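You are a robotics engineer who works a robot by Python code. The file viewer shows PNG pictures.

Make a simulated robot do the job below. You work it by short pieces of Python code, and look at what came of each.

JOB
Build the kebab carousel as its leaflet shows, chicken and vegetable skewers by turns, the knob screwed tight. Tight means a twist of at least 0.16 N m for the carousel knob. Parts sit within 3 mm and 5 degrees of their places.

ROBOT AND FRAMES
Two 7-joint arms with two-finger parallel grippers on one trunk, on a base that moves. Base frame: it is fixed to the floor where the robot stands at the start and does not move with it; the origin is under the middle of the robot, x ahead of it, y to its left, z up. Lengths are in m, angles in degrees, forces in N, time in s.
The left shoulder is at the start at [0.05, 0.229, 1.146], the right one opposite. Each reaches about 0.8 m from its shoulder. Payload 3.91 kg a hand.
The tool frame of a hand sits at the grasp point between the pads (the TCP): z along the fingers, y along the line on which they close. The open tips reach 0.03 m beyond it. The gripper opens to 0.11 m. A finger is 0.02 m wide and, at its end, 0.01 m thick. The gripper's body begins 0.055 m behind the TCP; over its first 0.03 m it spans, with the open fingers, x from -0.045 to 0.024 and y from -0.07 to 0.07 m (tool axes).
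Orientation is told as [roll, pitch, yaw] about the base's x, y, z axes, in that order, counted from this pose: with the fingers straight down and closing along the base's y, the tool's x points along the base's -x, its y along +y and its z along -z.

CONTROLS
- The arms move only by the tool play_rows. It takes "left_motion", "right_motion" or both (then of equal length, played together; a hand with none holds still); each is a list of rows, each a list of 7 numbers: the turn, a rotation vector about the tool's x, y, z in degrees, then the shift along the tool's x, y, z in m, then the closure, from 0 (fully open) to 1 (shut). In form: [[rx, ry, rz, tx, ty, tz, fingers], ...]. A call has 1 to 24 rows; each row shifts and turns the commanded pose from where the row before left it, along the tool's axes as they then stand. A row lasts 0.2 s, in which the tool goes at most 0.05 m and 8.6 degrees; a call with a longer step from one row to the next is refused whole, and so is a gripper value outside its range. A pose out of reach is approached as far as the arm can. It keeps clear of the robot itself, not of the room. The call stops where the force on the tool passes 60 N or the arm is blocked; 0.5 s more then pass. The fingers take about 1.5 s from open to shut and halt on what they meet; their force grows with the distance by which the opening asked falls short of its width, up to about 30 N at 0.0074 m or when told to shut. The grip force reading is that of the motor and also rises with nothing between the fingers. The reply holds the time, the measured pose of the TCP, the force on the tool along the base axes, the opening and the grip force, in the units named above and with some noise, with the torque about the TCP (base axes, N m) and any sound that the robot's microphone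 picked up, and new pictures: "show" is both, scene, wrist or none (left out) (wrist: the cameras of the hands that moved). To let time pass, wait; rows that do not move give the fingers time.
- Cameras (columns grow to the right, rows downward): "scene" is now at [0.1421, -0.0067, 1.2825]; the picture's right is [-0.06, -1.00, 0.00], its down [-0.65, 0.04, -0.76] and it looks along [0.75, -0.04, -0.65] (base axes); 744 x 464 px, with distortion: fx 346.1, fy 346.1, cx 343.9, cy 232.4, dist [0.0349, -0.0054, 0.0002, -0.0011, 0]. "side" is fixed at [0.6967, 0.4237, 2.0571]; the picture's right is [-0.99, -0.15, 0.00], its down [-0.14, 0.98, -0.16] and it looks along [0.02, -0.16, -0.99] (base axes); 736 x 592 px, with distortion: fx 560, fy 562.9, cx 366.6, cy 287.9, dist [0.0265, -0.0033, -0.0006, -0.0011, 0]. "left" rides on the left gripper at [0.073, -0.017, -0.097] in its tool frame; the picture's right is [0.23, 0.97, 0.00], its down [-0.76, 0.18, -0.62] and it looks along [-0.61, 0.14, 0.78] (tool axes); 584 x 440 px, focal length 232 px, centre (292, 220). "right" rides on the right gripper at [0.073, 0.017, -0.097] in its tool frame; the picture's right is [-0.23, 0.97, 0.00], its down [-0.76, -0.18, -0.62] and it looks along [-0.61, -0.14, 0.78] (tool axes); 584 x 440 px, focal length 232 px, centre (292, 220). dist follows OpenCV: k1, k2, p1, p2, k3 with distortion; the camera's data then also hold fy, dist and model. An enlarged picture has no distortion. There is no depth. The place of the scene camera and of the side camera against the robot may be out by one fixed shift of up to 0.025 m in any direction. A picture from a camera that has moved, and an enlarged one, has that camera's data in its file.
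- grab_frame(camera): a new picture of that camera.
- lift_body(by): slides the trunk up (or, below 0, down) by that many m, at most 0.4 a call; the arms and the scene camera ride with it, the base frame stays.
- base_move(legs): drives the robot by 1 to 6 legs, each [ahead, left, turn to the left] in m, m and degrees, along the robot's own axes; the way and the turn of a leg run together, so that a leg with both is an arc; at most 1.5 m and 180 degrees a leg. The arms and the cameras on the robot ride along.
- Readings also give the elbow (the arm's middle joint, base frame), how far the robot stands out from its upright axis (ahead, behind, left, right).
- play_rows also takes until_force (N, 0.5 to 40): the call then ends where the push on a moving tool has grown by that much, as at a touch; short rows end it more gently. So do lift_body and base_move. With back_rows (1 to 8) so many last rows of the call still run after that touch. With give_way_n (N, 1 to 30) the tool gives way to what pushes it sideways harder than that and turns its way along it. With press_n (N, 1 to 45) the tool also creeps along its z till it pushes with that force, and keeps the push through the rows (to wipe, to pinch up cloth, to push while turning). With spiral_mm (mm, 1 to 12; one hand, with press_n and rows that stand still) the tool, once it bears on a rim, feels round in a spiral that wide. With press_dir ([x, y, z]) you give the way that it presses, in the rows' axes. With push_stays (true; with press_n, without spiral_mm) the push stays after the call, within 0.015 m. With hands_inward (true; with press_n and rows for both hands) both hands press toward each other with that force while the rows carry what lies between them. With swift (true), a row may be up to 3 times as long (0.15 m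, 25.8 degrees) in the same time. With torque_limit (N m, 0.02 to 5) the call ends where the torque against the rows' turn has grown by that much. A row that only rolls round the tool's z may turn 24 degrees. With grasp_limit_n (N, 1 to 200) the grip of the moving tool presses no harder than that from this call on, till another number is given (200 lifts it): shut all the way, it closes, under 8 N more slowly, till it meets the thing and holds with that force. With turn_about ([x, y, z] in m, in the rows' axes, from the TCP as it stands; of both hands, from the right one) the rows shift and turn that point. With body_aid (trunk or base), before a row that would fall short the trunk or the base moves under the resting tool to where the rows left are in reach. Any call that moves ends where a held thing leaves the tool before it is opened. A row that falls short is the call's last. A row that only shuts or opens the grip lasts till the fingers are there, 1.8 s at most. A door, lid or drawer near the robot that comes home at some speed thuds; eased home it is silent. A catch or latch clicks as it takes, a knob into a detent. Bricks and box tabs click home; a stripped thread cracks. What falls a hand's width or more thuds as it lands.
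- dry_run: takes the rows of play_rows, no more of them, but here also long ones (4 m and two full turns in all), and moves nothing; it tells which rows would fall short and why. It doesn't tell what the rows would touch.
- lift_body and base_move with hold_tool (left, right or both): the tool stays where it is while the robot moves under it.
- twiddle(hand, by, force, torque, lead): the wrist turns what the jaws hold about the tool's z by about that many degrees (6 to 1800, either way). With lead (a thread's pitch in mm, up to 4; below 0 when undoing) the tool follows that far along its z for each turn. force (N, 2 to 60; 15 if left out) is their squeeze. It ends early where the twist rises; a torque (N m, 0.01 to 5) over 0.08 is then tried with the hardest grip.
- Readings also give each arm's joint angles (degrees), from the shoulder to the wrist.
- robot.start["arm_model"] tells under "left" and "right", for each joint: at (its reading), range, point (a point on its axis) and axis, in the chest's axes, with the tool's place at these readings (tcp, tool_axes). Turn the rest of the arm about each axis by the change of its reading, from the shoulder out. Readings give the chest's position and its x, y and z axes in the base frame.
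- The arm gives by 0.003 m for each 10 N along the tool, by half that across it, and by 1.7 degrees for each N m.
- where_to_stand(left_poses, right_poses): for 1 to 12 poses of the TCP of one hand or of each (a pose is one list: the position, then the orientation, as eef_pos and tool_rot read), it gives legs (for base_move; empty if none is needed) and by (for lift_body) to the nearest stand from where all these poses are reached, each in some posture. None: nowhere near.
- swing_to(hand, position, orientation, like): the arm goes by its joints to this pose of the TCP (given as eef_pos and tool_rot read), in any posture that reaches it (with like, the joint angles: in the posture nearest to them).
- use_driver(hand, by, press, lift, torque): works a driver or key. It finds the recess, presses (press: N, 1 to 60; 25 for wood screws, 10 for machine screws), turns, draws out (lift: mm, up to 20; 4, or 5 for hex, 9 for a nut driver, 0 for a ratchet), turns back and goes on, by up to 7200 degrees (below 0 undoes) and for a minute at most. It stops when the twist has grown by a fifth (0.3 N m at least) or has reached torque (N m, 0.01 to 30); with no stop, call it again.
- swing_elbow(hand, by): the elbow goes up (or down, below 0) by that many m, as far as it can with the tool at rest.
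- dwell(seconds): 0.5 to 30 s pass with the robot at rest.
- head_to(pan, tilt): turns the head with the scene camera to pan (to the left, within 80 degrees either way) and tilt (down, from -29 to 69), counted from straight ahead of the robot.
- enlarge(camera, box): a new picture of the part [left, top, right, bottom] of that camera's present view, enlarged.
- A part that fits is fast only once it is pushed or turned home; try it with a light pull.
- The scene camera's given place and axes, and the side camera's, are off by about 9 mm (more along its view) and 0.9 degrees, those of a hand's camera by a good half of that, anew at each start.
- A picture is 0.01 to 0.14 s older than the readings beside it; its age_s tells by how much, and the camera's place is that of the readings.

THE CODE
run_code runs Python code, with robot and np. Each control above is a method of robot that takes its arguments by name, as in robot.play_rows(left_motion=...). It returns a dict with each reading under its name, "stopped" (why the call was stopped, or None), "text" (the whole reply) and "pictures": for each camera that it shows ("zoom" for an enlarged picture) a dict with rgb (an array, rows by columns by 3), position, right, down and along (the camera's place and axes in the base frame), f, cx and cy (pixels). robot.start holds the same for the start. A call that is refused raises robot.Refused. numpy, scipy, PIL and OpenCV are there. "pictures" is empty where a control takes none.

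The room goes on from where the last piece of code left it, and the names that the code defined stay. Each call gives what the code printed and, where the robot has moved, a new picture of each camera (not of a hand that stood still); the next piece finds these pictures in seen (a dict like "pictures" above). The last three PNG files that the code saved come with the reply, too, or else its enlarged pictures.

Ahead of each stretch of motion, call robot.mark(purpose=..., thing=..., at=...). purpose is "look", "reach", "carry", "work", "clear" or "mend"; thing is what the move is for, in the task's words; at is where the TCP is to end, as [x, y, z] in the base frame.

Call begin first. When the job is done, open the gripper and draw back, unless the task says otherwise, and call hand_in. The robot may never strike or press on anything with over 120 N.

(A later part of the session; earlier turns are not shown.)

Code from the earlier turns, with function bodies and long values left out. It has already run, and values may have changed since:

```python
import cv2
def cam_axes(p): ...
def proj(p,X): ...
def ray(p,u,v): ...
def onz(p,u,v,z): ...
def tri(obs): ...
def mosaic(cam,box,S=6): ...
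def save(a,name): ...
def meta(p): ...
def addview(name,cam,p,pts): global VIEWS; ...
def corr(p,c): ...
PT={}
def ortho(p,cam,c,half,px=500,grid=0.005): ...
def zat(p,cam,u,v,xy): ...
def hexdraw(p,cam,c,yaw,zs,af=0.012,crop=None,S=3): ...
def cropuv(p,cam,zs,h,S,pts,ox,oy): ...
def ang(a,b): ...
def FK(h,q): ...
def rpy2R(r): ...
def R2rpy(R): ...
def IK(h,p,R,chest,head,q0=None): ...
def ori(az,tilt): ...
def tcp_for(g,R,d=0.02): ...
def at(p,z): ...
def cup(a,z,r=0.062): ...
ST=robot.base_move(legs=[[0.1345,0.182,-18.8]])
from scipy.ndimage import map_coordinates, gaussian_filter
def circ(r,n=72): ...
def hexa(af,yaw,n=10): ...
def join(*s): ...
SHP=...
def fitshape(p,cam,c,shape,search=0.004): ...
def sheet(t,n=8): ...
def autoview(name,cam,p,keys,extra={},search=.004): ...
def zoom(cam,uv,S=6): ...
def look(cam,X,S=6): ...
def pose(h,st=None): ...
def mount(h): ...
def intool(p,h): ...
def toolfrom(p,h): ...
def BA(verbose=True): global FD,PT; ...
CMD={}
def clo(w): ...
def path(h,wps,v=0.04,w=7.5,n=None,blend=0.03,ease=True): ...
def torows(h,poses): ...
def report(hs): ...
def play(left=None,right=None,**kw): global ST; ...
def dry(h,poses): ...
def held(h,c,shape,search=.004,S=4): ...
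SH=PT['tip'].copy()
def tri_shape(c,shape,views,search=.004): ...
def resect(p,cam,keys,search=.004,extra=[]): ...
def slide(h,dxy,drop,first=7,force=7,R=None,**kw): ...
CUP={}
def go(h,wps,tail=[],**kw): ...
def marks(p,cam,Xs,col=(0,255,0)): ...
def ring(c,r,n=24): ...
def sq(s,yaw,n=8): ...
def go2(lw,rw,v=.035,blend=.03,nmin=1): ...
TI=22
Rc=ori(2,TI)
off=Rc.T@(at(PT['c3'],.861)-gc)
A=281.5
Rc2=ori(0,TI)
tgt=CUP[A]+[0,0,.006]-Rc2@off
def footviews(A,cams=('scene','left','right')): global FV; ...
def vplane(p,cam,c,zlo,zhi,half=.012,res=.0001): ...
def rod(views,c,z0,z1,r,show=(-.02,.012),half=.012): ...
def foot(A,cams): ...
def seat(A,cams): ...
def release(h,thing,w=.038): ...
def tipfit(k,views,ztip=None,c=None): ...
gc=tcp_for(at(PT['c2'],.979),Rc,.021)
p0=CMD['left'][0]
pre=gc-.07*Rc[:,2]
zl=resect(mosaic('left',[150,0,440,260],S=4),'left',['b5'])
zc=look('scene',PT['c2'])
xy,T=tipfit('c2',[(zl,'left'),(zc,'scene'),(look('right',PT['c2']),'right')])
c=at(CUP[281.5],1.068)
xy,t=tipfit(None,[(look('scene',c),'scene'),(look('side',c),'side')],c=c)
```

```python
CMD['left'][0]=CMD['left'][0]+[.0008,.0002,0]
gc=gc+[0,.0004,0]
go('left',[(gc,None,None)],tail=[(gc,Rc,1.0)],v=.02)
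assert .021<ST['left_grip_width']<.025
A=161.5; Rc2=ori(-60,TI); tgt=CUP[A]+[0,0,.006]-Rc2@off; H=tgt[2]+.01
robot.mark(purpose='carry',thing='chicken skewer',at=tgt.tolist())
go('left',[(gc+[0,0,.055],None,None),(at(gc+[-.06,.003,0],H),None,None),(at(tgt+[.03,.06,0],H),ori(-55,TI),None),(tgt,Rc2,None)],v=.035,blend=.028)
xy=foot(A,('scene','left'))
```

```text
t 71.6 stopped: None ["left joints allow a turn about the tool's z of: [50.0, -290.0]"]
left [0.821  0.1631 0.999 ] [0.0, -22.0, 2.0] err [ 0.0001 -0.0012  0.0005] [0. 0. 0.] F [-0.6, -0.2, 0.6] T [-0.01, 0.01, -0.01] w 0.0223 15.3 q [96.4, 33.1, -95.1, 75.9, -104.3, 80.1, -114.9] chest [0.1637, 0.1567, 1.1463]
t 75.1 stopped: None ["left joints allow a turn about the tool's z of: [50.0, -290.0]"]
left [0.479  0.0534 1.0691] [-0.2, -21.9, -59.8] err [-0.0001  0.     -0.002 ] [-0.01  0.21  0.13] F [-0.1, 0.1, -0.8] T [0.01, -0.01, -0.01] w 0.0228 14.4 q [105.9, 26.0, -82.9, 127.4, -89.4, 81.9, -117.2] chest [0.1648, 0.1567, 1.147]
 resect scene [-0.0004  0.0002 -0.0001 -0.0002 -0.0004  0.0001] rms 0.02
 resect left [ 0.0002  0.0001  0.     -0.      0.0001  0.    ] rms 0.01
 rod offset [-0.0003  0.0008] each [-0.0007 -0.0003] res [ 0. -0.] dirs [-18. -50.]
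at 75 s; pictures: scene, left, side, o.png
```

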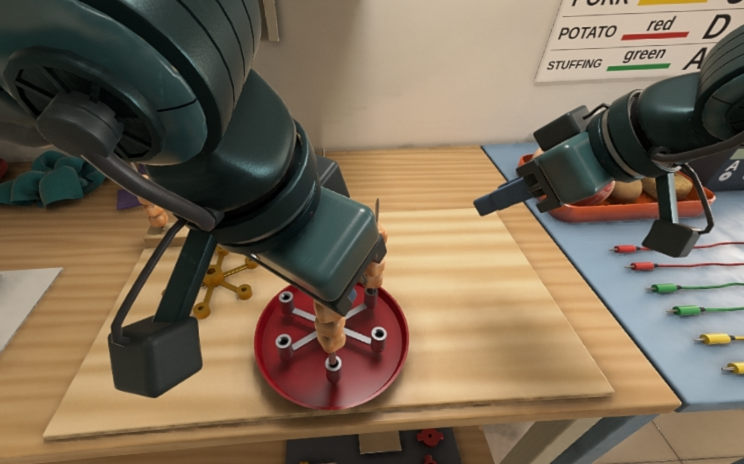

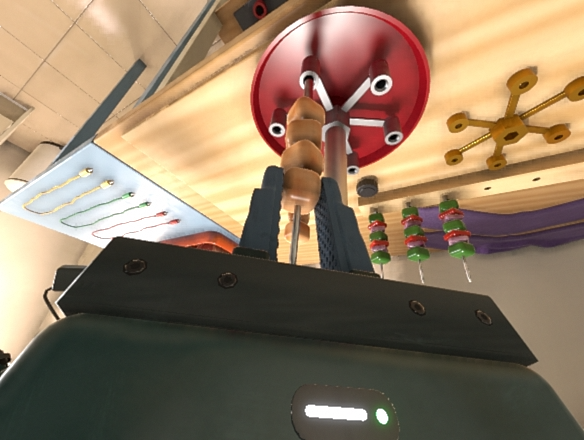

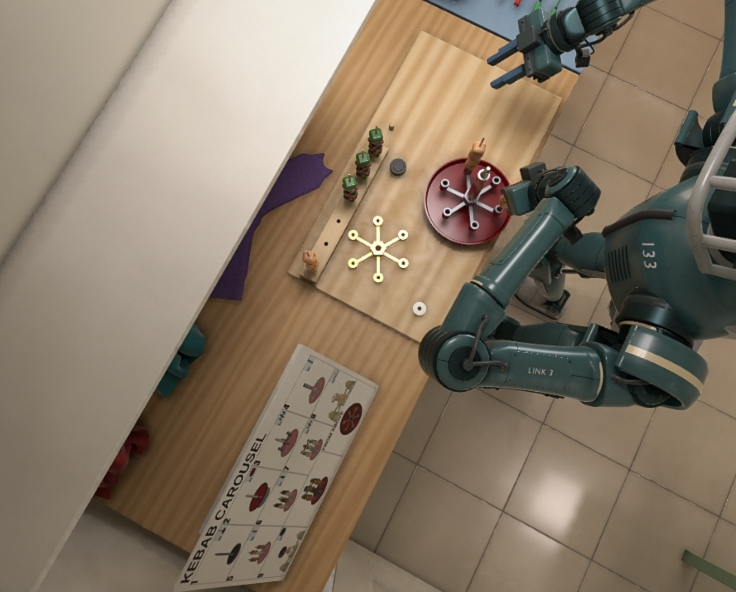

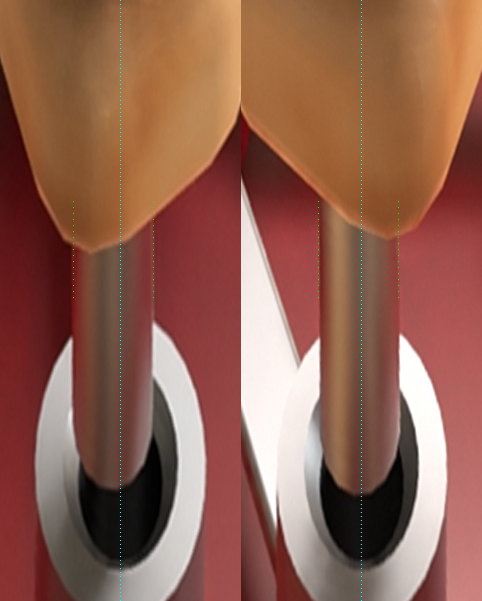

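```python
robot.mark(purpose='carry',thing='chicken skewer',at=(tgt-[0,0,.029]).tolist())
slide('left',-xy,.033,first=5,force=4)
fz=(CMD['left'][0]+Rc2@off)[2]-CUP[A][2]; print('foot z',fz)
assert -.026<fz<-.02
release('left','chicken skewer')
gc=tcp_for(at(PT['c1'],.979),Rc,.021); p0=CMD['left'][0]; pre=gc-.07*Rc[:,2]
robot.mark(purpose='reach',thing='chicken skewer',at=gc.tolist())
go('left',[(p0+[-.012,.021,.075],None,None),(p0+[.08,.085,.075],ori(-42,TI),None),(pre,Rc,None)],v=.035,blend=.025)
zl=mosaic('left',[150,0,440,260],S=4); zc=look('scene',PT['c1'])
xy,T=tipfit('c1',[(zl,'left'),(zc,'scene')])
print(toolfrom(zl,'left')[0]-CMD['left'][0])
c=at(CUP[A],1.0705); xy,t=tipfit(None,[(look('scene',c),'scene'),(look('side',c),'side')],c=c)
save(np.hstack([a[:398] for a in T+t]),'o.png')
```

```text
t 77.8 stopped: stopped in row 10 (left hand): the force on the tool changed by as much as was asked; the commanded pose now lies on the row's line, as far along as the tool got ["left joints allow a turn about the tool's z of: [50.0, -290.0]", "stopped in row 10 (left hand): the force on the tool changed by as much as was asked; the commanded pose now lies on the row's line, as far along as the tool got"]
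left [0.4784 0.0513 1.0413] [-0.2, -21.9, -60.2] err [-0.001  -0.0012  0.0032] [-0.01  0.21 -0.27] F [0.5, 0.1, 0.4] T [-0.01, -0.04, 0.02] w 0.0228 14.1 q [103.6, 25.8, -86.8, 128.8, -94.4, 79.2, -116.1] chest [0.1647, 0.1566, 1.1474]
went down 0.030039508321992203 of 0.033
foot z -0.024039508321992198
t 78.4 stopped: None ['left_mean force: [0.25, 0.33, 0.37]', 'right_mean force: [-0.1, -0.32, -0.21]', "left joints allow a turn about the tool's z of: [50.0, -290.0]"]
left [0.4784 0.0513 1.0411] [-0.2, -21.9, -60.2] err [-0.001  -0.0012  0.0001] [-0.01  0.21 -0.27] F [0.0, 0.2, -0.5] T [0.01, 0.0, 0.01] w 0.0385 0.1 q [103.6, 25.8, -86.8, 128.9, -94.4, 79.2, -116.1] chest [0.1647, 0.1565, 1.1474]
t 82.0 stopped: None ["left joints allow a turn about the tool's z of: [50.0, -290.0]"]
left [0.8147 0.216  1.0642] [0.0, -21.8, 1.8] err [0.0023 0.0001 0.0008] [-0.01  0.2  -0.2 ] F [0.4, -0.6, 0.1] T [0.0, -0.01, 0.02] w 0.0385 0.1 q [102.1, 41.2, -91.7, 81.1, -100.9, 86.9, -119.8] chest [0.1648, 0.1565, 1.1474]
 rod offset [-0.0045 -0.0012] each [ 0.0009 -0.0003] res [-0.0005  0.0005] dirs [10. 12.]
[ 0.0014  0.0004 -0.001 ]
 rod offset [ 0.0004 -0.0016] each [ 0.0014 -0.0012] res [-0.  0.] dirs [ -18. -120.]
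at 82 s; pictures: scene, left, side, o.png
```

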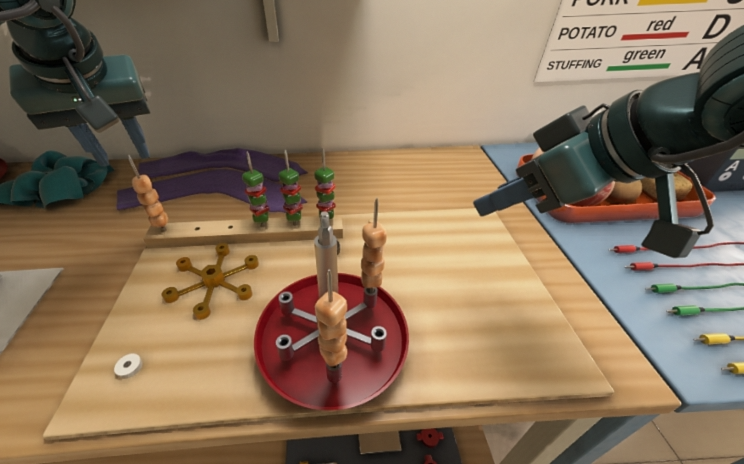

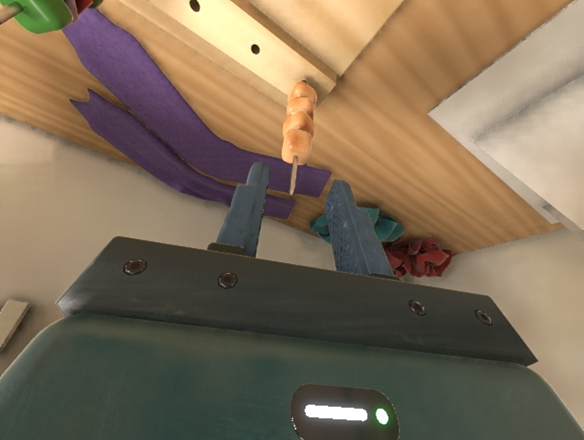

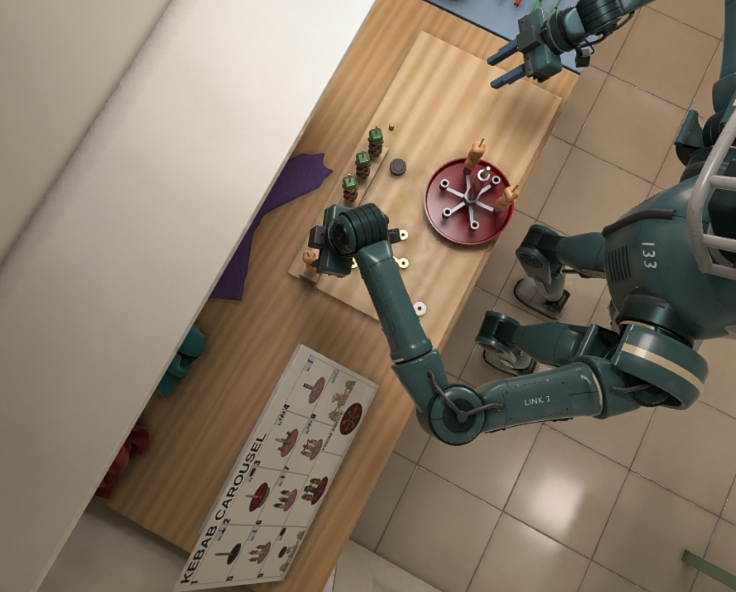

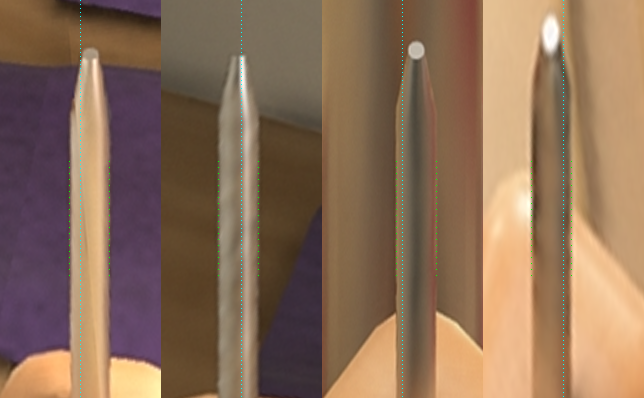

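```python
def recup(As):
    zs=look('side',at(SH,.95))
    for a in As:
        X=fitshape(zs,'side',CUP[a],SHP['g1'])[0]; print(' cup',a,X-CUP[a]); CUP[a]=X; PT['u%d'%a]=X
recup([41.5,101.5,221.5,341.5])
CMD['left'][0]=CMD['left'][0]+[.0008,.0007,0]
gc=gc+[0,.0004,0]
go('left',[(gc,None,None)],tail=[(gc,Rc,1.0)],v=.02)
assert .021<ST['left_grip_width']<.025
A=41.5; Rc2=ori(-52,TI); tgt=CUP[A]+[0,0,.006]-Rc2@off; H=tgt[2]+.008
robot.mark(purpose='carry',thing='chicken skewer',at=tgt.tolist())
go('left',[(gc+[0,0,.055],None,None),(at(gc+[-.06,-.03,0],H),ori(-8,TI),None),(at(tgt+[.03,.02,0],H),Rc2,None),(tgt,Rc2,None)],v=.035,blend=.028)
xy=foot(A,('scene','left','right'))
```

```text
cup 41.5 [-0.0003  0.0007  0.    ]
 cup 101.5 [-0.0006 -0.0005  0.    ]
 cup 221.5 [ 0.0013 -0.0011  0.    ]
 cup 341.5 [0.0009 0.0009 0.    ]
t 84.5 stopped: None ["left joints allow a turn about the tool's z of: [50.0, -300.0]"]
left [0.8376 0.2146 0.9971] [0.0, -21.7, 1.8] err [-0.001  -0.0026 -0.0014] [-0.01  0.3  -0.2 ] F [0.2, 0.8, 0.0] T [-0.03, -0.03, 0.02] w 0.0222 14.3 q [95.4, 39.6, -93.6, 76.3, -104.5, 79.1, -121.2] chest [0.1647, 0.1565, 1.1474]
t 87.3 stopped: None ["left joints allow a turn about the tool's z of: [40.0, -300.0]"]
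left [0.5822 0.0745 1.0709] [0.3, -21.8, -52.0] err [-0.0008 -0.0006 -0.0002] [ 0.33 -0.1   0.11] F [-0.3, 1.1, -0.4] T [-0.01, 0.0, 0.03] w 0.0224 14.2 q [103.0, 34.5, -84.6, 116.5, -91.6, 82.5, -129.7] chest [0.1648, 0.1565, 1.1468]
 resect scene [-0.  0. -0. -0. -0. -0.] rms 0.0
 resect left [ 0.0026  0.0001 -0.0001 -0.      0.0007  0.0004] rms 0.06
 resect right [ 0.001   0.0003 -0.0008  0.0001  0.0009  0.0004] rms 0.04
 rod offset [ 0.0005 -0.0017] each [0.0016 0.001  0.0014] res [ 0. -0. -0.] dirs [ -7. -41.  59.]
at 87 s; pictures: scene, left, side, o.png
```

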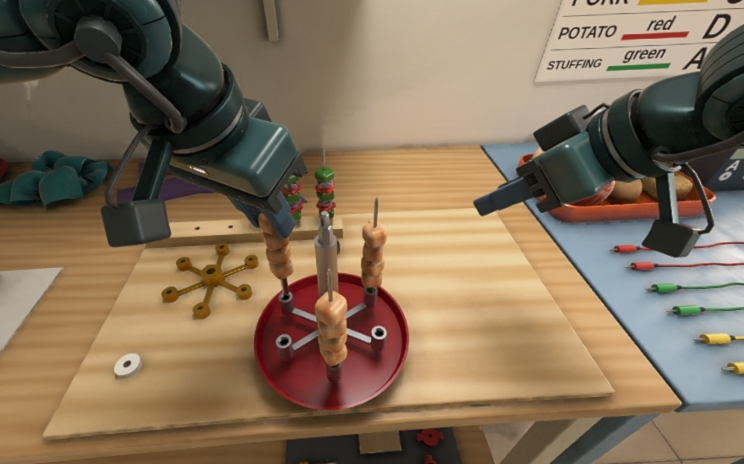

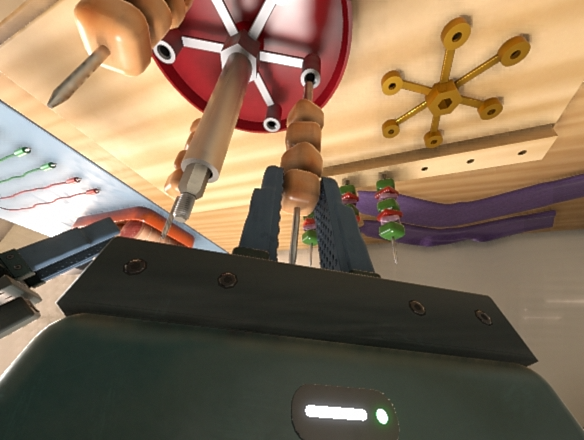

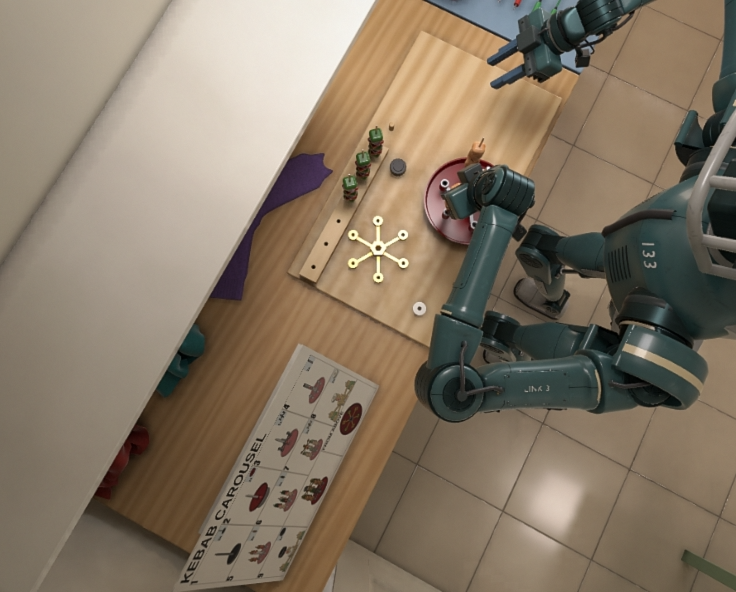

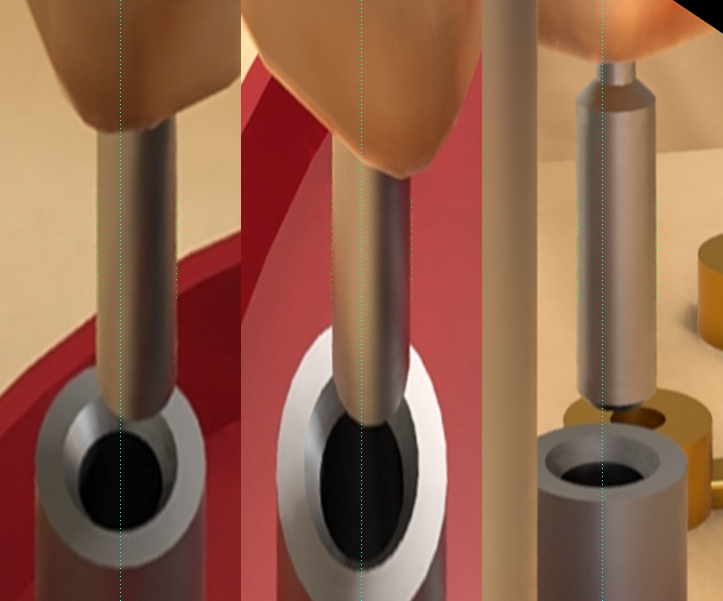

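```python
robot.mark(purpose='carry',thing='chicken skewer',at=(tgt-[0,0,.029]).tolist())
slide('left',-xy,.033,first=5,force=4)
fz=(CMD['left'][0]+Rc2@off)[2]-CUP[A][2]; print('foot z',fz)
assert -.0275<fz<-.02
release('left','chicken skewer')
Rv=ori(23,TI); gv=tcp_for(at(PT['v1'],.984),Rv,.021); p0=CMD['left'][0]; pre=gv-.07*Rv[:,2]
robot.mark(purpose='reach',thing='vegetable skewer',at=gv.tolist())
go('left',[(p0+[-.004,.005,.085],None,None),(p0+[.06,-.002,.085],ori(-30,TI),None),(pre,Rv,None)],v=.035,blend=.02)
zl=mosaic('left',[150,0,440,260],S=4); zc=look('scene',PT['v1'])
xy,T=tipfit('v1',[(zl,'left'),(zc,'scene')])
print(toolfrom(zl,'left')[0]-CMD['left'][0])
c=at(CUP[A],1.0705); xy,t=tipfit(None,[(look('scene',c),'scene'),(look('side',c),'side')],c=c)
save(np.hstack([a[:398] for a in T+t]),'o.png')
```

```text
t 90.0 stopped: stopped in row 10 (left hand): the force on the tool changed by as much as was asked; the commanded pose now lies on the row's line, as far along as the tool got ["left joints allow a turn about the tool's z of: [40.0, -300.0]", "stopped in row 10 (left hand): the force on the tool changed by as much as was asked; the commanded pose now lies on the row's line, as far along as the tool got"]
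left [0.5815 0.0766 1.0406] [0.1, -22.0, -52.0] err [-0.001  -0.0003  0.0025] [ 0.06 -0.07  0.04] F [0.4, -0.4, 0.4] T [-0.05, 0.03, 0.0] w 0.0224 15.0 q [99.9, 35.3, -86.7, 118.4, -95.7, 80.2, -128.5] chest [0.1646, 0.1565, 1.1468]
went down 0.0304859057484137 of 0.033
foot z -0.024485905748413694
t 90.8 stopped: None ['left_mean force: [-0.57, -0.56, 0.75]', 'right_mean force: [-0.05, 0.02, -0.16]', "left joints allow a turn about the tool's z of: [40.0, -300.0]"]
left [0.5815 0.0767 1.0404] [0.1, -22.0, -52.0] err [-0.001  -0.0002 -0.0002] [ 0.06 -0.07  0.04] F [0.6, -0.5, -0.1] T [0.01, -0.01, -0.01] w 0.0384 0.0 q [99.9, 35.3, -86.7, 118.5, -95.7, 80.2, -128.5] chest [0.1647, 0.1565, 1.1468]
t 94.2 stopped: None ["left joints allow a turn about the tool's z of: [80.0, -260.0]"]
left [0.7595 0.0437 1.0697] [-0.1, -21.8, 22.8] err [-0.0019 -0.0012  0.0013] [-0.16  0.15 -0.24] F [0.6, -0.3, 0.5] T [-0.03, -0.02, 0.02] w 0.0384 0.1 q [103.9, 10.1, -94.9, 62.4, -98.7, 95.2, -87.9] chest [0.1647, 0.1565, 1.1474]
 rod offset [0.0006 0.    ] each [ 0.0003 -0.0001] res [-0.  0.] dirs [31. -5.]
[-0.0016 -0.0009  0.0002]
 rod offset [0.0002 0.0005] each [-0.0005 -0.    ] res [0. 0.] dirs [  -7. -109.]
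at 94 s; pictures: scene, left, side, o.png
```

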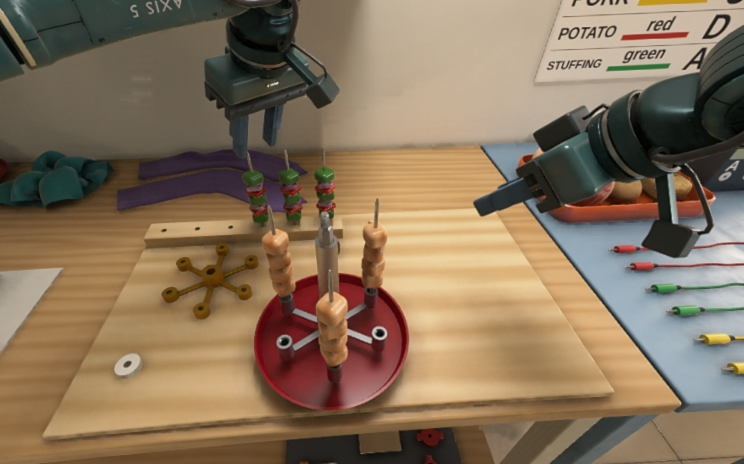

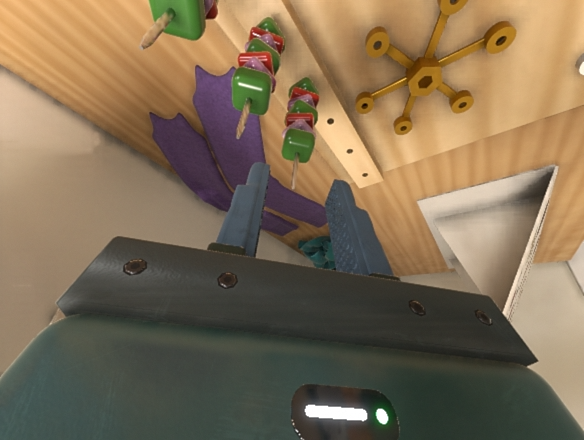

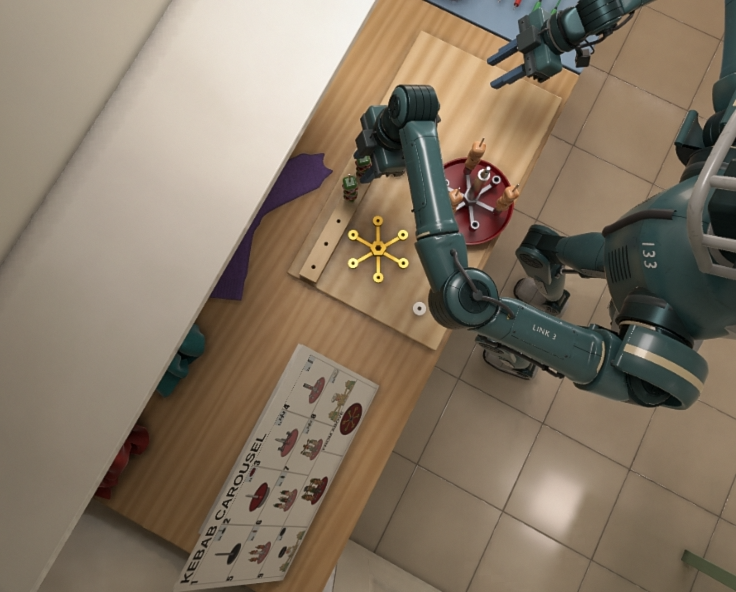

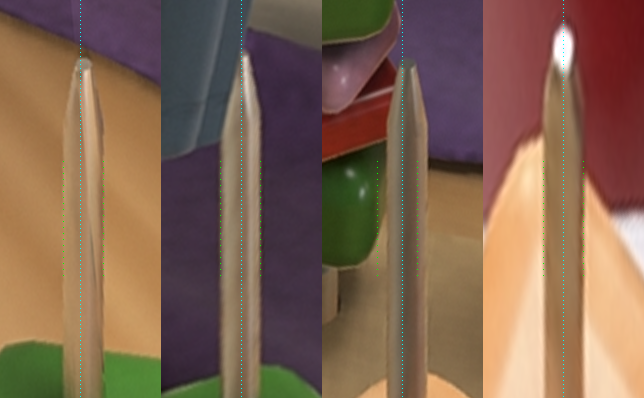

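```python
recup([101.5,221.5])
CMD['left'][0]=CMD['left'][0]+[-.0012,-.0007,.0004]
go('left',[(gv,None,None)],tail=[(gv,Rv,1.0)],v=.02)
assert .021<ST['left_grip_width']<.028
offv=Rv.T@(at(PT['v1'],.861)-gv)
A=101.5; Rc2=ori(-62,TI); tgt=CUP[A]+[0,0,.006]-Rc2@offv; H=tgt[2]+.008
robot.mark(purpose='carry',thing='vegetable skewer',at=tgt.tolist())
go('left',[(gv+[0,0,.055],None,None),(at(gv+[-.055,.03,0],H),ori(15,TI),None),(at([.60,.142],H),ori(-40,TI),None),(at(tgt+[.008,.042,0],H),Rc2,None),(tgt,Rc2,None)],v=.035,blend=.028)
xy=foot(A,('scene','left'))
```

```text
cup 101.5 [-0.0004 -0.0005  0.    ]
 cup 221.5 [-0.0005 -0.0005  0.    ]
t 96.5 stopped: None ["left joints allow a turn about the tool's z of: [80.0, -270.0]"]
left [0.7856 0.0548 1.0042] [-0.1, -21.9, 22.8] err [ 0.     -0.0004  0.0007] [-0.12  0.06 -0.24] F [0.1, -0.5, 0.7] T [0.0, -0.01, 0.02] w 0.0256 13.8 q [97.7, 11.1, -97.8, 60.1, -102.2, 88.2, -89.4] chest [0.1647, 0.1565, 1.1474]
t 100.3 stopped: None ["left joints allow a turn about the tool's z of: [40.0, -300.0]"]
left [0.524  0.0923 1.0761] [0.1, -21.9, -62.0] err [-0.0005 -0.0014  0.    ] [ 0.13 -0.03  0.04] F [0.6, -0.2, 0.0] T [0.01, 0.0, 0.01] w 0.0254 13.7 q [104.6, 37.4, -82.2, 126.9, -86.9, 81.5, -131.6] chest [0.1647, 0.1565, 1.147]
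 resect scene [-0. -0. -0.  0. -0.  0.] rms 0.0
 resect left [-0.0007  0.0003  0.0002 -0.0002 -0.0003 -0.0002] rms 0.03
 rod offset [-0.0001  0.0001] each [-0.0001 -0.    ] res [ 0. -0.] dirs [ -4. -51.]
at 100 s; pictures: scene, left, side, o.png
```

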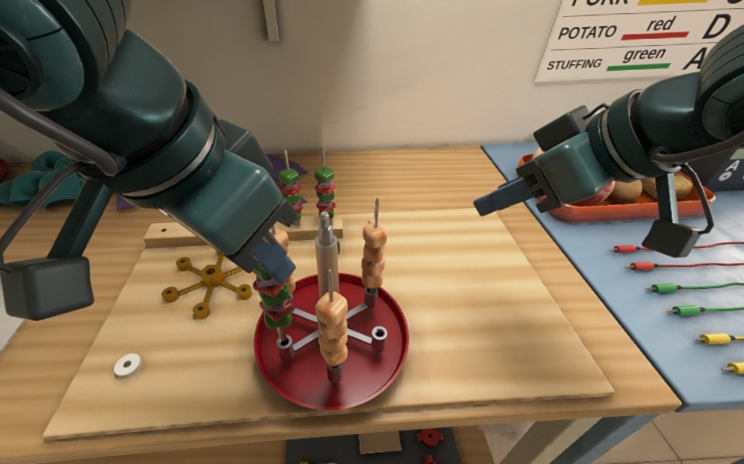

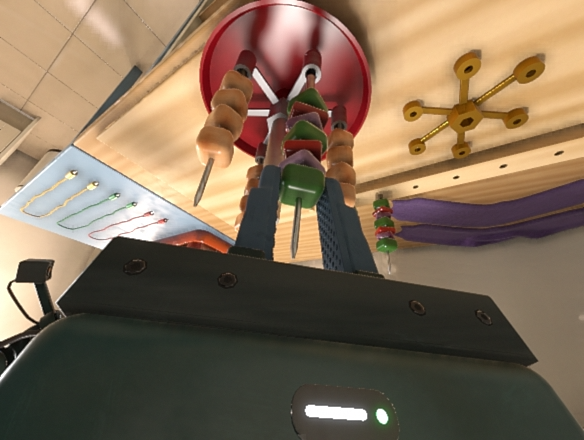

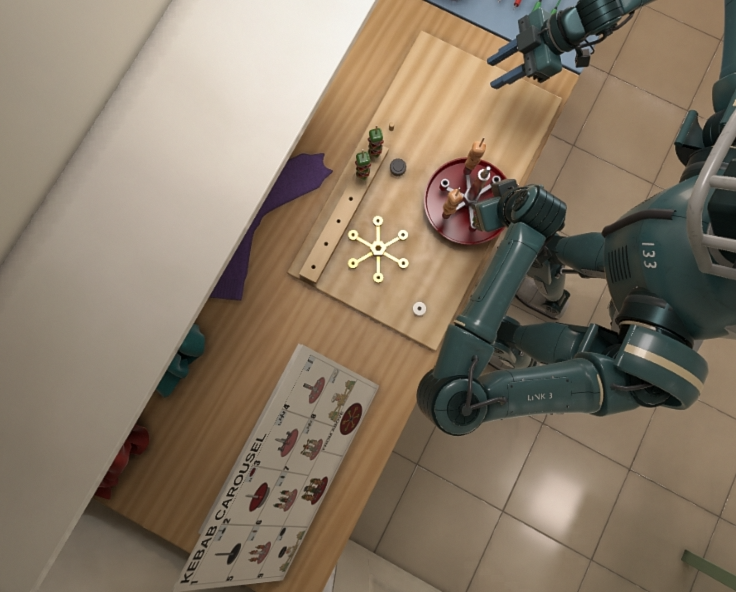

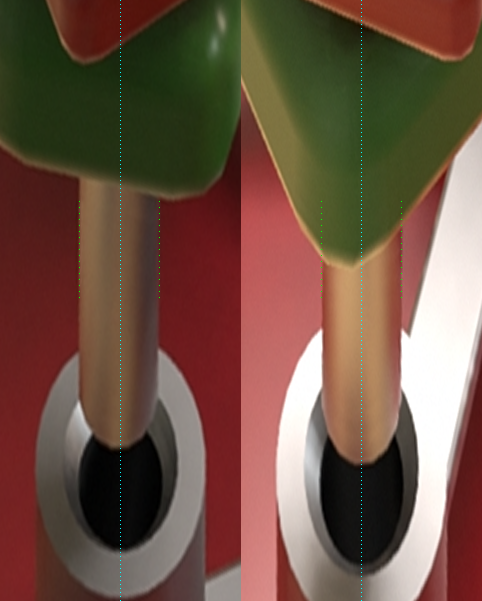

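```python
robot.mark(purpose='carry',thing='vegetable skewer',at=(tgt-[0,0,.029]).tolist())
slide('left',-xy,.033,first=5,force=4)
fz=(CMD['left'][0]+Rc2@offv)[2]-CUP[A][2]; print('foot z',fz)
assert -.0275<fz<-.02
release('left','vegetable skewer',.04)
gv=tcp_for(at(PT['v2'],.984),Rv,.021); p0=CMD['left'][0]; pre=gv-.07*Rv[:,2]
robot.mark(purpose='reach',thing='vegetable skewer',at=gv.tolist())
go('left',[(p0+[-.003,.005,.088],None,None),([.66,.03,1.125],ori(-10,TI),None),(pre,Rv,None)],v=.035,blend=.02)
zl=mosaic('left',[150,0,440,260],S=4); zc=look('scene',PT['v2'])
xy,T=tipfit('v2',[(zl,'left'),(zc,'scene')])
print(toolfrom(zl,'left')[0]-CMD['left'][0])
save(np.hstack([a[:398] for a in T]),'o.png'); save(marks(look('right',CUP[341.5],3),'right',ring(CUP[341.5],.0085)),'a.png')
```

```text
t 103.0 stopped: stopped in row 10 (left hand): the force on the tool changed by as much as was asked; the commanded pose now lies on the row's line, as far along as the tool got ["left joints allow a turn about the tool's z of: [40.0, -300.0]", "stopped in row 10 (left hand): the force on the tool changed by as much as was asked; the commanded pose now lies on the row's line, as far along as the tool got"]
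left [0.5247 0.094  1.046 ] [0.1, -22.1, -62.2] err [0.0001 0.0004 0.0029] [-0.05 -0.13 -0.16] F [-0.1, 0.1, 0.8] T [0.01, 0.02, 0.0] w 0.0254 13.6 q [102.2, 38.0, -85.7, 128.9, -91.6, 78.6, -130.4] chest [0.1628, 0.1572, 1.1452]
went down 0.030502338513618055 of 0.033
foot z -0.02450233851361805
t 103.7 stopped: None ['left_mean force: [0.07, -0.02, 0.4]', 'right_mean force: [0.14, -0.01, -0.07]', "left joints allow a turn about the tool's z of: [40.0, -300.0]"]
left [0.5247 0.094  1.0459] [0.1, -22.1, -62.2] err [0.0001 0.0004 0.0003] [-0.05 -0.13 -0.16] F [0.3, 0.6, -0.2] T [0.02, 0.0, 0.01] w 0.0404 0.0 q [102.2, 38.0, -85.7, 128.9, -91.6, 78.6, -130.4] chest [0.1628, 0.1572, 1.1452]
t 107.5 stopped: None ["left joints allow a turn about the tool's z of: [80.0, -260.0]"]
left [ 0.7443 -0.0089  1.069 ] [-0.1, -22.2, 23.2] err [ 0.0011 -0.0008  0.0006] [-0.01 -0.22  0.16] F [-1.1, 0.3, 0.3] T [-0.02, -0.03, 0.02] w 0.0404 0.0 q [104.8, -0.3, -97.8, 52.4, -95.6, 94.1, -87.4] chest [0.164, 0.1572, 1.1466]
 rod offset [0.0002 0.0002] each [-0.     -0.0002] res [-0.  0.] dirs [ 32. -12.]
[ 0.0003  0.0002 -0.0015]
at 107 s; pictures: scene, left, side, o.png, a.png
```

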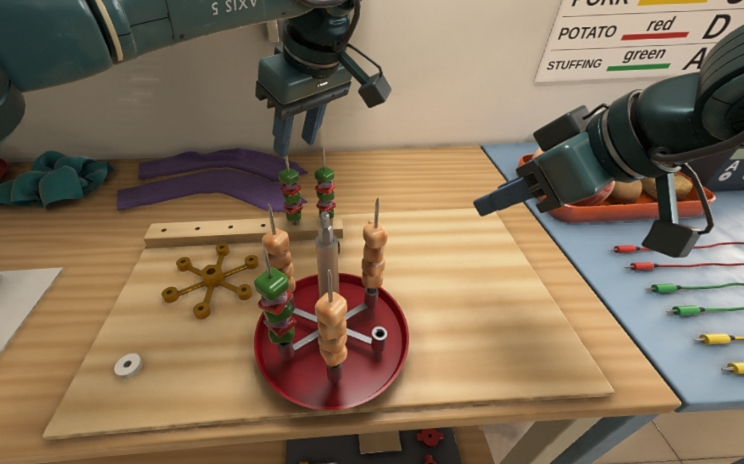

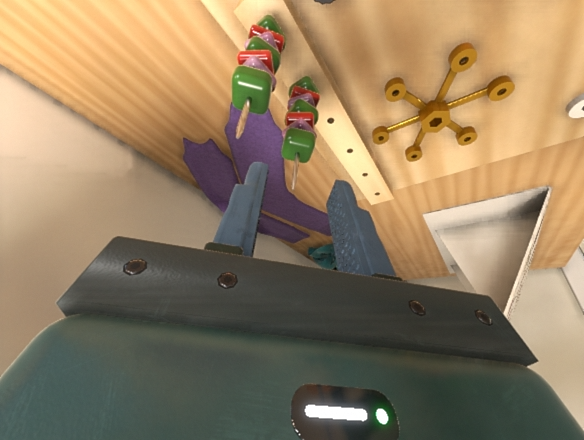

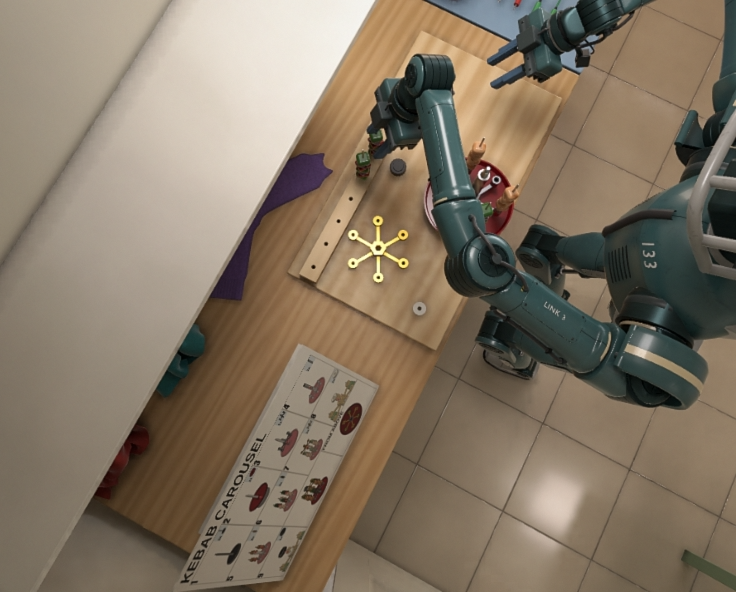

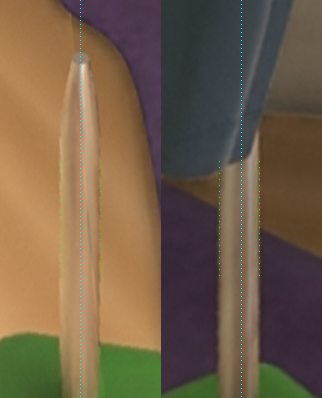

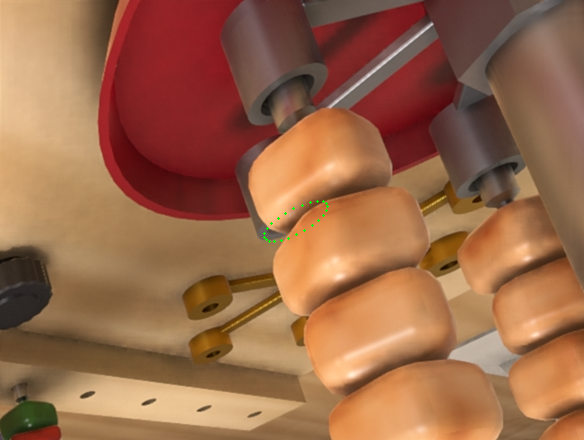

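```python
CMD['left'][0]=CMD['left'][0]+[.0005,-.0001,0]
go('left',[(gv,None,None)],tail=[(gv,Rv,1.0)],v=.02)
assert .021<ST['left_grip_width']<.028
A=341.5; Rc2=ori(-58,TI); tgt=CUP[A]+[0,0,.006]-Rc2@offv; H=tgt[2]+.008
robot.mark(purpose='carry',thing='vegetable skewer',at=tgt.tolist())
go2([(gv+[0,0,.058],None,None),(at(gv+[-.045,.02,0],H),ori(12,TI),None),(at(tgt+[.04,-.008,0],H),Rc2,None),(tgt,Rc2,None)],[([.63,-.17,1.06],ori(18,30),clo(.04))],v=.035,blend=.025)
xy=foot(A,('right','left'))
```

```text
t 109.7 stopped: None ["left joints allow a turn about the tool's z of: [80.0, -260.0]"]
left [0.7665 0.0015 1.0026] [-0.1, -22.2, 23.1] err [-0.0008 -0.0006 -0.0009] [-0.01 -0.22  0.06] F [0.0, 0.4, 0.8] T [-0.03, 0.03, -0.02] w 0.0256 14.1 q [98.6, 1.0, -100.7, 51.4, -98.8, 87.7, -88.0] chest [0.164, 0.1571, 1.1466]
t 113.3 stopped: None ["left joints allow a turn about the tool's z of: [30.0, -310.0]", "right joints allow a turn about the tool's z of: [330.0, 0.0]"]
left [0.5975 0.0139 1.0766] [0.1, -21.6, -57.7] err [ 0.0001 -0.0013  0.0005] [0.39 0.13 0.34] F [0.7, 0.7, -0.8] T [-0.01, 0.01, -0.02] w 0.0256 13.2 q [104.9, 24.5, -87.6, 103.3, -89.1, 78.8, -138.4] chest [0.1641, 0.1557, 1.1451]
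right [ 0.631  -0.1722  1.0608] [0.0, -30.1, 17.8] err [ 0.001  -0.0022  0.0008] [ 0.03 -0.1  -0.2 ] F [-0.1, 0.0, 0.7] T [0.0, 0.0, 0.02] w 0.0381 0.0 q [102.9, 46.4, -92.8, 98.1, -88.5, 66.2, -163.4] chest [0.1641, 0.1557, 1.1451]
 resect right [ 0.0004  0.0003 -0.0001 -0.0001  0.0002  0.0003] rms 0.02
 resect left [ 0.0014 -0.0006 -0.0005  0.0004  0.0005  0.0003] rms 0.05
 rod offset [0.0007 0.0015] each [ 0.0001 -0.0015] res [0. 0.] dirs [ 69. -48.]
at 113 s; pictures: scene, right, left, side, o.png
```

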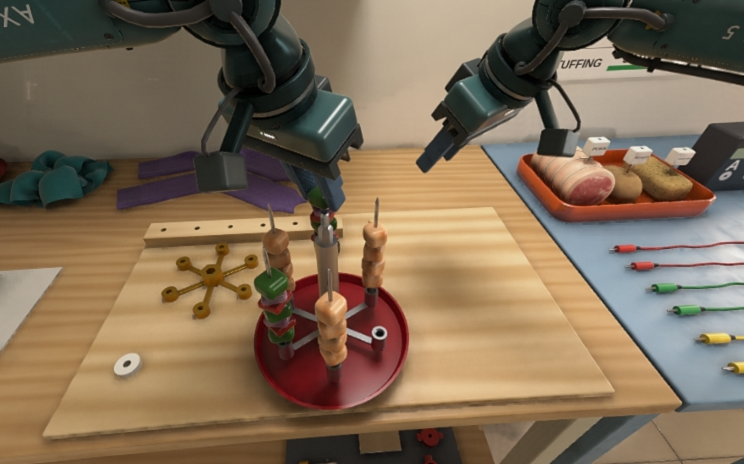

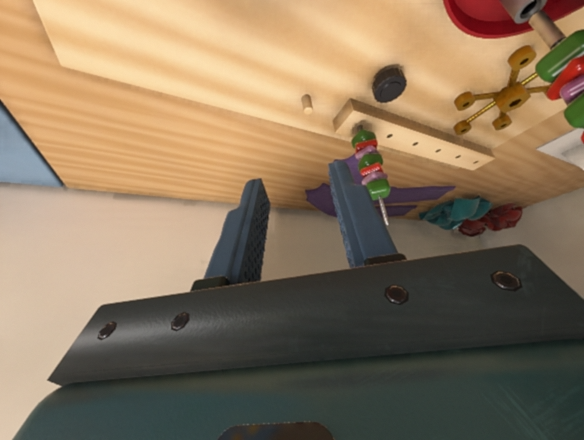

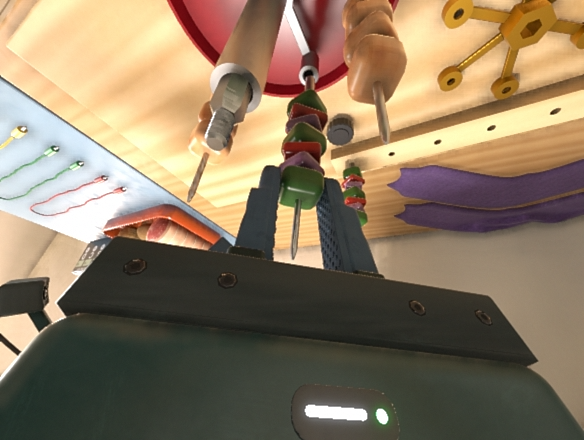

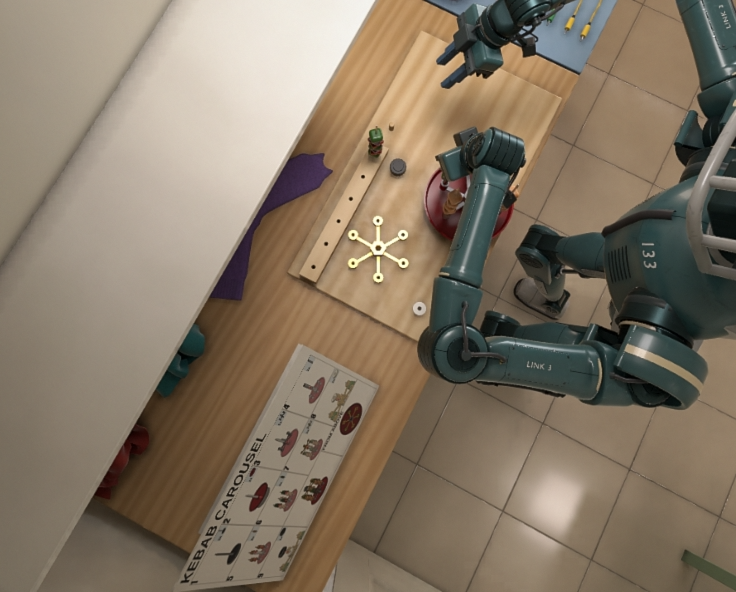

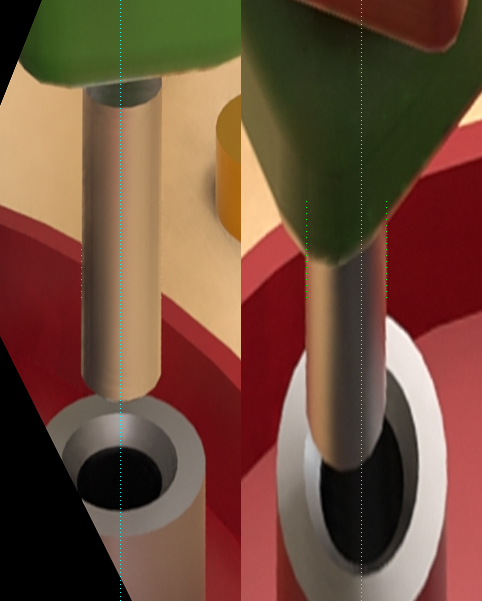

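```python
robot.mark(purpose='carry',thing='vegetable skewer',at=(tgt-[0,0,.029]).tolist())
slide('left',-xy,.033,first=5,force=4)
fz=(CMD['left'][0]+Rc2@offv)[2]-CUP[A][2]; print('foot z',fz)
assert -.0275<fz<-.02
release('left','vegetable skewer',.04)
Rv=ori(23,30); gv=tcp_for(at(PT['v3'],.9848),Rv,.021); p0=CMD['left'][0]; pre=gv-.07*Rv[:,2]
Rb=ori(-50.86,12); gb=tcp_for(at(PT['bh'],.8775),Rb,.023)
robot.mark(purpose='reach',thing='vegetable skewer',at=gv.tolist())
CMD['right'][0]=CMD['right'][0]+[.001,-.0012,.0005]
go2([(p0+[0,0,.085],None,None),([.67,.09,1.12],ori(-54,17),None),(gb+[0,0,.09],Rb,clo(.046))],[(pre,Rv,clo(.042))],blend=.022)
zr=mosaic('right',[150,0,440,260],S=4); zs=look('side',PT['v3'])
xy,T=tipfit('v3',[(zr,'right'),(zs,'side')])
print(toolfrom(zr,'right')[0]-CMD['right'][0])
save(np.hstack([a[:398] for a in T]),'o.png')
```

```text
t 116.0 stopped: stopped in row 10 (left hand): the force on the tool changed by as much as was asked; the commanded pose now lies on the row's line, as far along as the tool got ["left joints allow a turn about the tool's z of: [30.0, -310.0]", "stopped in row 10 (left hand): the force on the tool changed by as much as was asked; the commanded pose now lies on the row's line, as far along as the tool got"]
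left [0.5959 0.013  1.0473] [0.2, -22.0, -58.3] err [-0.0008 -0.0007  0.0042] [ 0.1  -0.16 -0.23] F [-0.2, 0.1, 0.9] T [-0.03, 0.04, 0.0] w 0.0256 13.1 q [102.1, 24.7, -89.5, 105.1, -92.8, 76.2, -137.2] chest [0.164, 0.1557, 1.145]
went down 0.02860290689700551 of 0.033
foot z -0.022602906897005504
t 116.8 stopped: None ['left_mean force: [-0.01, -0.34, 0.43]', 'right_mean force: [0.46, -0.45, 0.05]', "left joints allow a turn about the tool's z of: [30.0, -310.0]"]
left [0.596  0.0131 1.0472] [0.3, -22.0, -58.4] err [-0.0007 -0.0006 -0.0003] [ 0.15 -0.24 -0.29] F [0.9, -0.9, 0.1] T [-0.03, -0.02, 0.01] w 0.0403 0.0 q [102.1, 24.7, -89.5, 105.2, -92.8, 76.2, -137.2] chest [0.1641, 0.1557, 1.145]
t 119.9 stopped: None ["left joints allow a turn about the tool's z of: [10.0, -330.0]", "right joints allow a turn about the tool's z of: [340.0, 0.0]"]
left [0.7152 0.1573 0.9882] [0.1, -12.1, -50.7] err [ 0.0004 -0.0017 -0.0018] [-0.02 -0.14  0.18] F [-0.3, 1.1, -0.2] T [-0.01, 0.02, -0.03] w 0.0465 0.1 q [95.0, 43.0, -91.8, 95.6, -90.6, 80.0, -158.9] chest [0.1637, 0.1578, 1.1463]
right [ 0.7157 -0.0659  1.0646] [0.1, -30.2, 22.7] err [ 0.0011 -0.0002  0.001 ] [ 0.16 -0.15 -0.25] F [-0.1, -0.1, 0.5] T [-0.01, -0.02, 0.01] w 0.0407 0.1 q [100.6, 23.1, -91.1, 78.4, -88.6, 65.6, -164.6] chest [0.1637, 0.1578, 1.1463]
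 rod offset [ 0.0002 -0.0016] each [ 0.0016 -0.    ] res [-0. -0.] dirs [ 18. -84.]
[ 0.0003 -0.0015  0.0001]
at 120 s; pictures: scene, right, left, side, o.png
```

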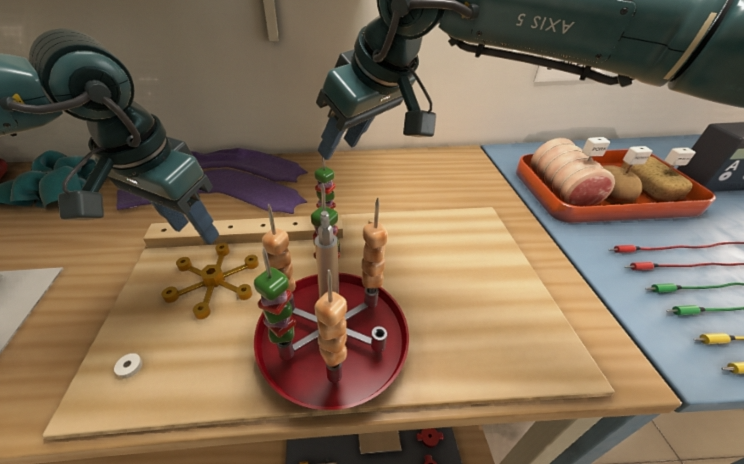

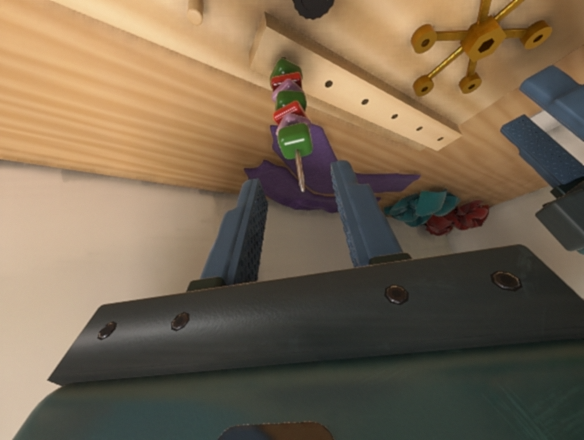

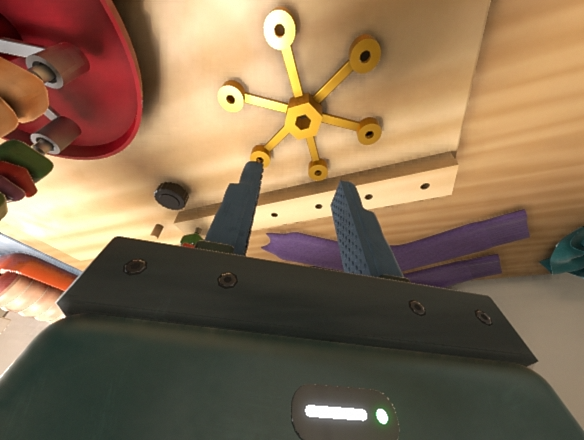

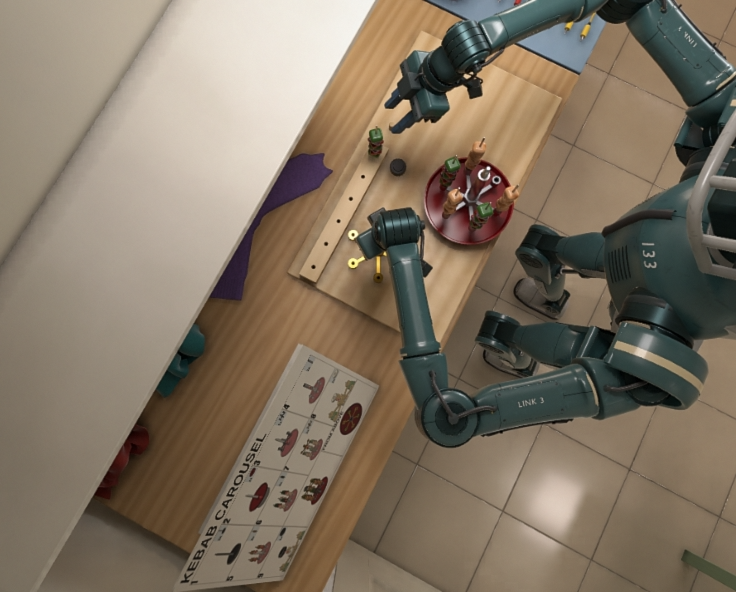

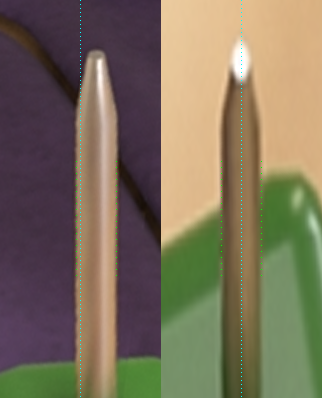

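```python
recup([221.5])
pp=path('right',[(gv,None,None)],v=.02)+[(gv,Rv,1.0)]; dry('right',pp); play(right=pp,grasp_limit_n=15)
assert .021<ST['right_grip_width']<.028
offv=Rv.T@(at(PT['v3'],.861)-gv)
A=221.5; Rc2=ori(32,30); tgt=CUP[A]+[0,0,.006]-Rc2@offv; H=tgt[2]+.008
robot.mark(purpose='carry',thing='vegetable skewer',at=tgt.tolist())
go('right',[(gv+[0,0,.058],None,None),(at(gv+[-.055,-.022,0],H),None,None),(at([.54,-.113],H),ori(26,30),None),(at(tgt+[-.012,-.04,0],H),Rc2,None),(tgt,Rc2,None)],v=.035,blend=.028)
xy=foot(A,('scene','right'))
```

```text
cup 221.5 [-0.0004  0.0004  0.    ]
6 every row is in reach
t 122.2 stopped: None ["right joints allow a turn about the tool's z of: [340.0, 0.0]"]
right [ 0.7471 -0.0534  1.0033] [0.1, -30.1, 22.7] err [ 0.0003 -0.0014  0.0003] [ 0.12 -0.06 -0.25] F [-0.4, 0.2, 0.0] T [0.0, 0.02, 0.03] w 0.0255 13.4 q [94.4, 16.9, -93.2, 69.8, -91.7, 60.1, -167.2] chest [0.1637, 0.1578, 1.1463]
t 125.2 stopped: None ["right joints allow a turn about the tool's z of: [310.0, -30.0]"]
right [ 0.4878 -0.021   1.0776] [0.0, -30.0, 31.8] err [ 0.0008 -0.0002  0.002 ] [ 0.   0.  -0.2] F [-0.4, -0.1, -1.5] T [0.01, 0.0, 0.02] w 0.0254 13.2 q [109.2, 45.2, -88.4, 131.7, -88.3, 68.5, -140.4] chest [0.1638, 0.1579, 1.1458]
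 resect scene [ 0.      0.0001 -0.     -0.0001  0.     -0.    ] rms 0.0
 resect right [ 0.0006 -0.0011 -0.0007  0.0006  0.0002  0.0002] rms 0.04
 rod offset [-0.0004  0.0003] each [-0.     -0.0004] res [-0.  0.] dirs [-32.  25.]
at 125 s; pictures: scene, right, side, o.png
```

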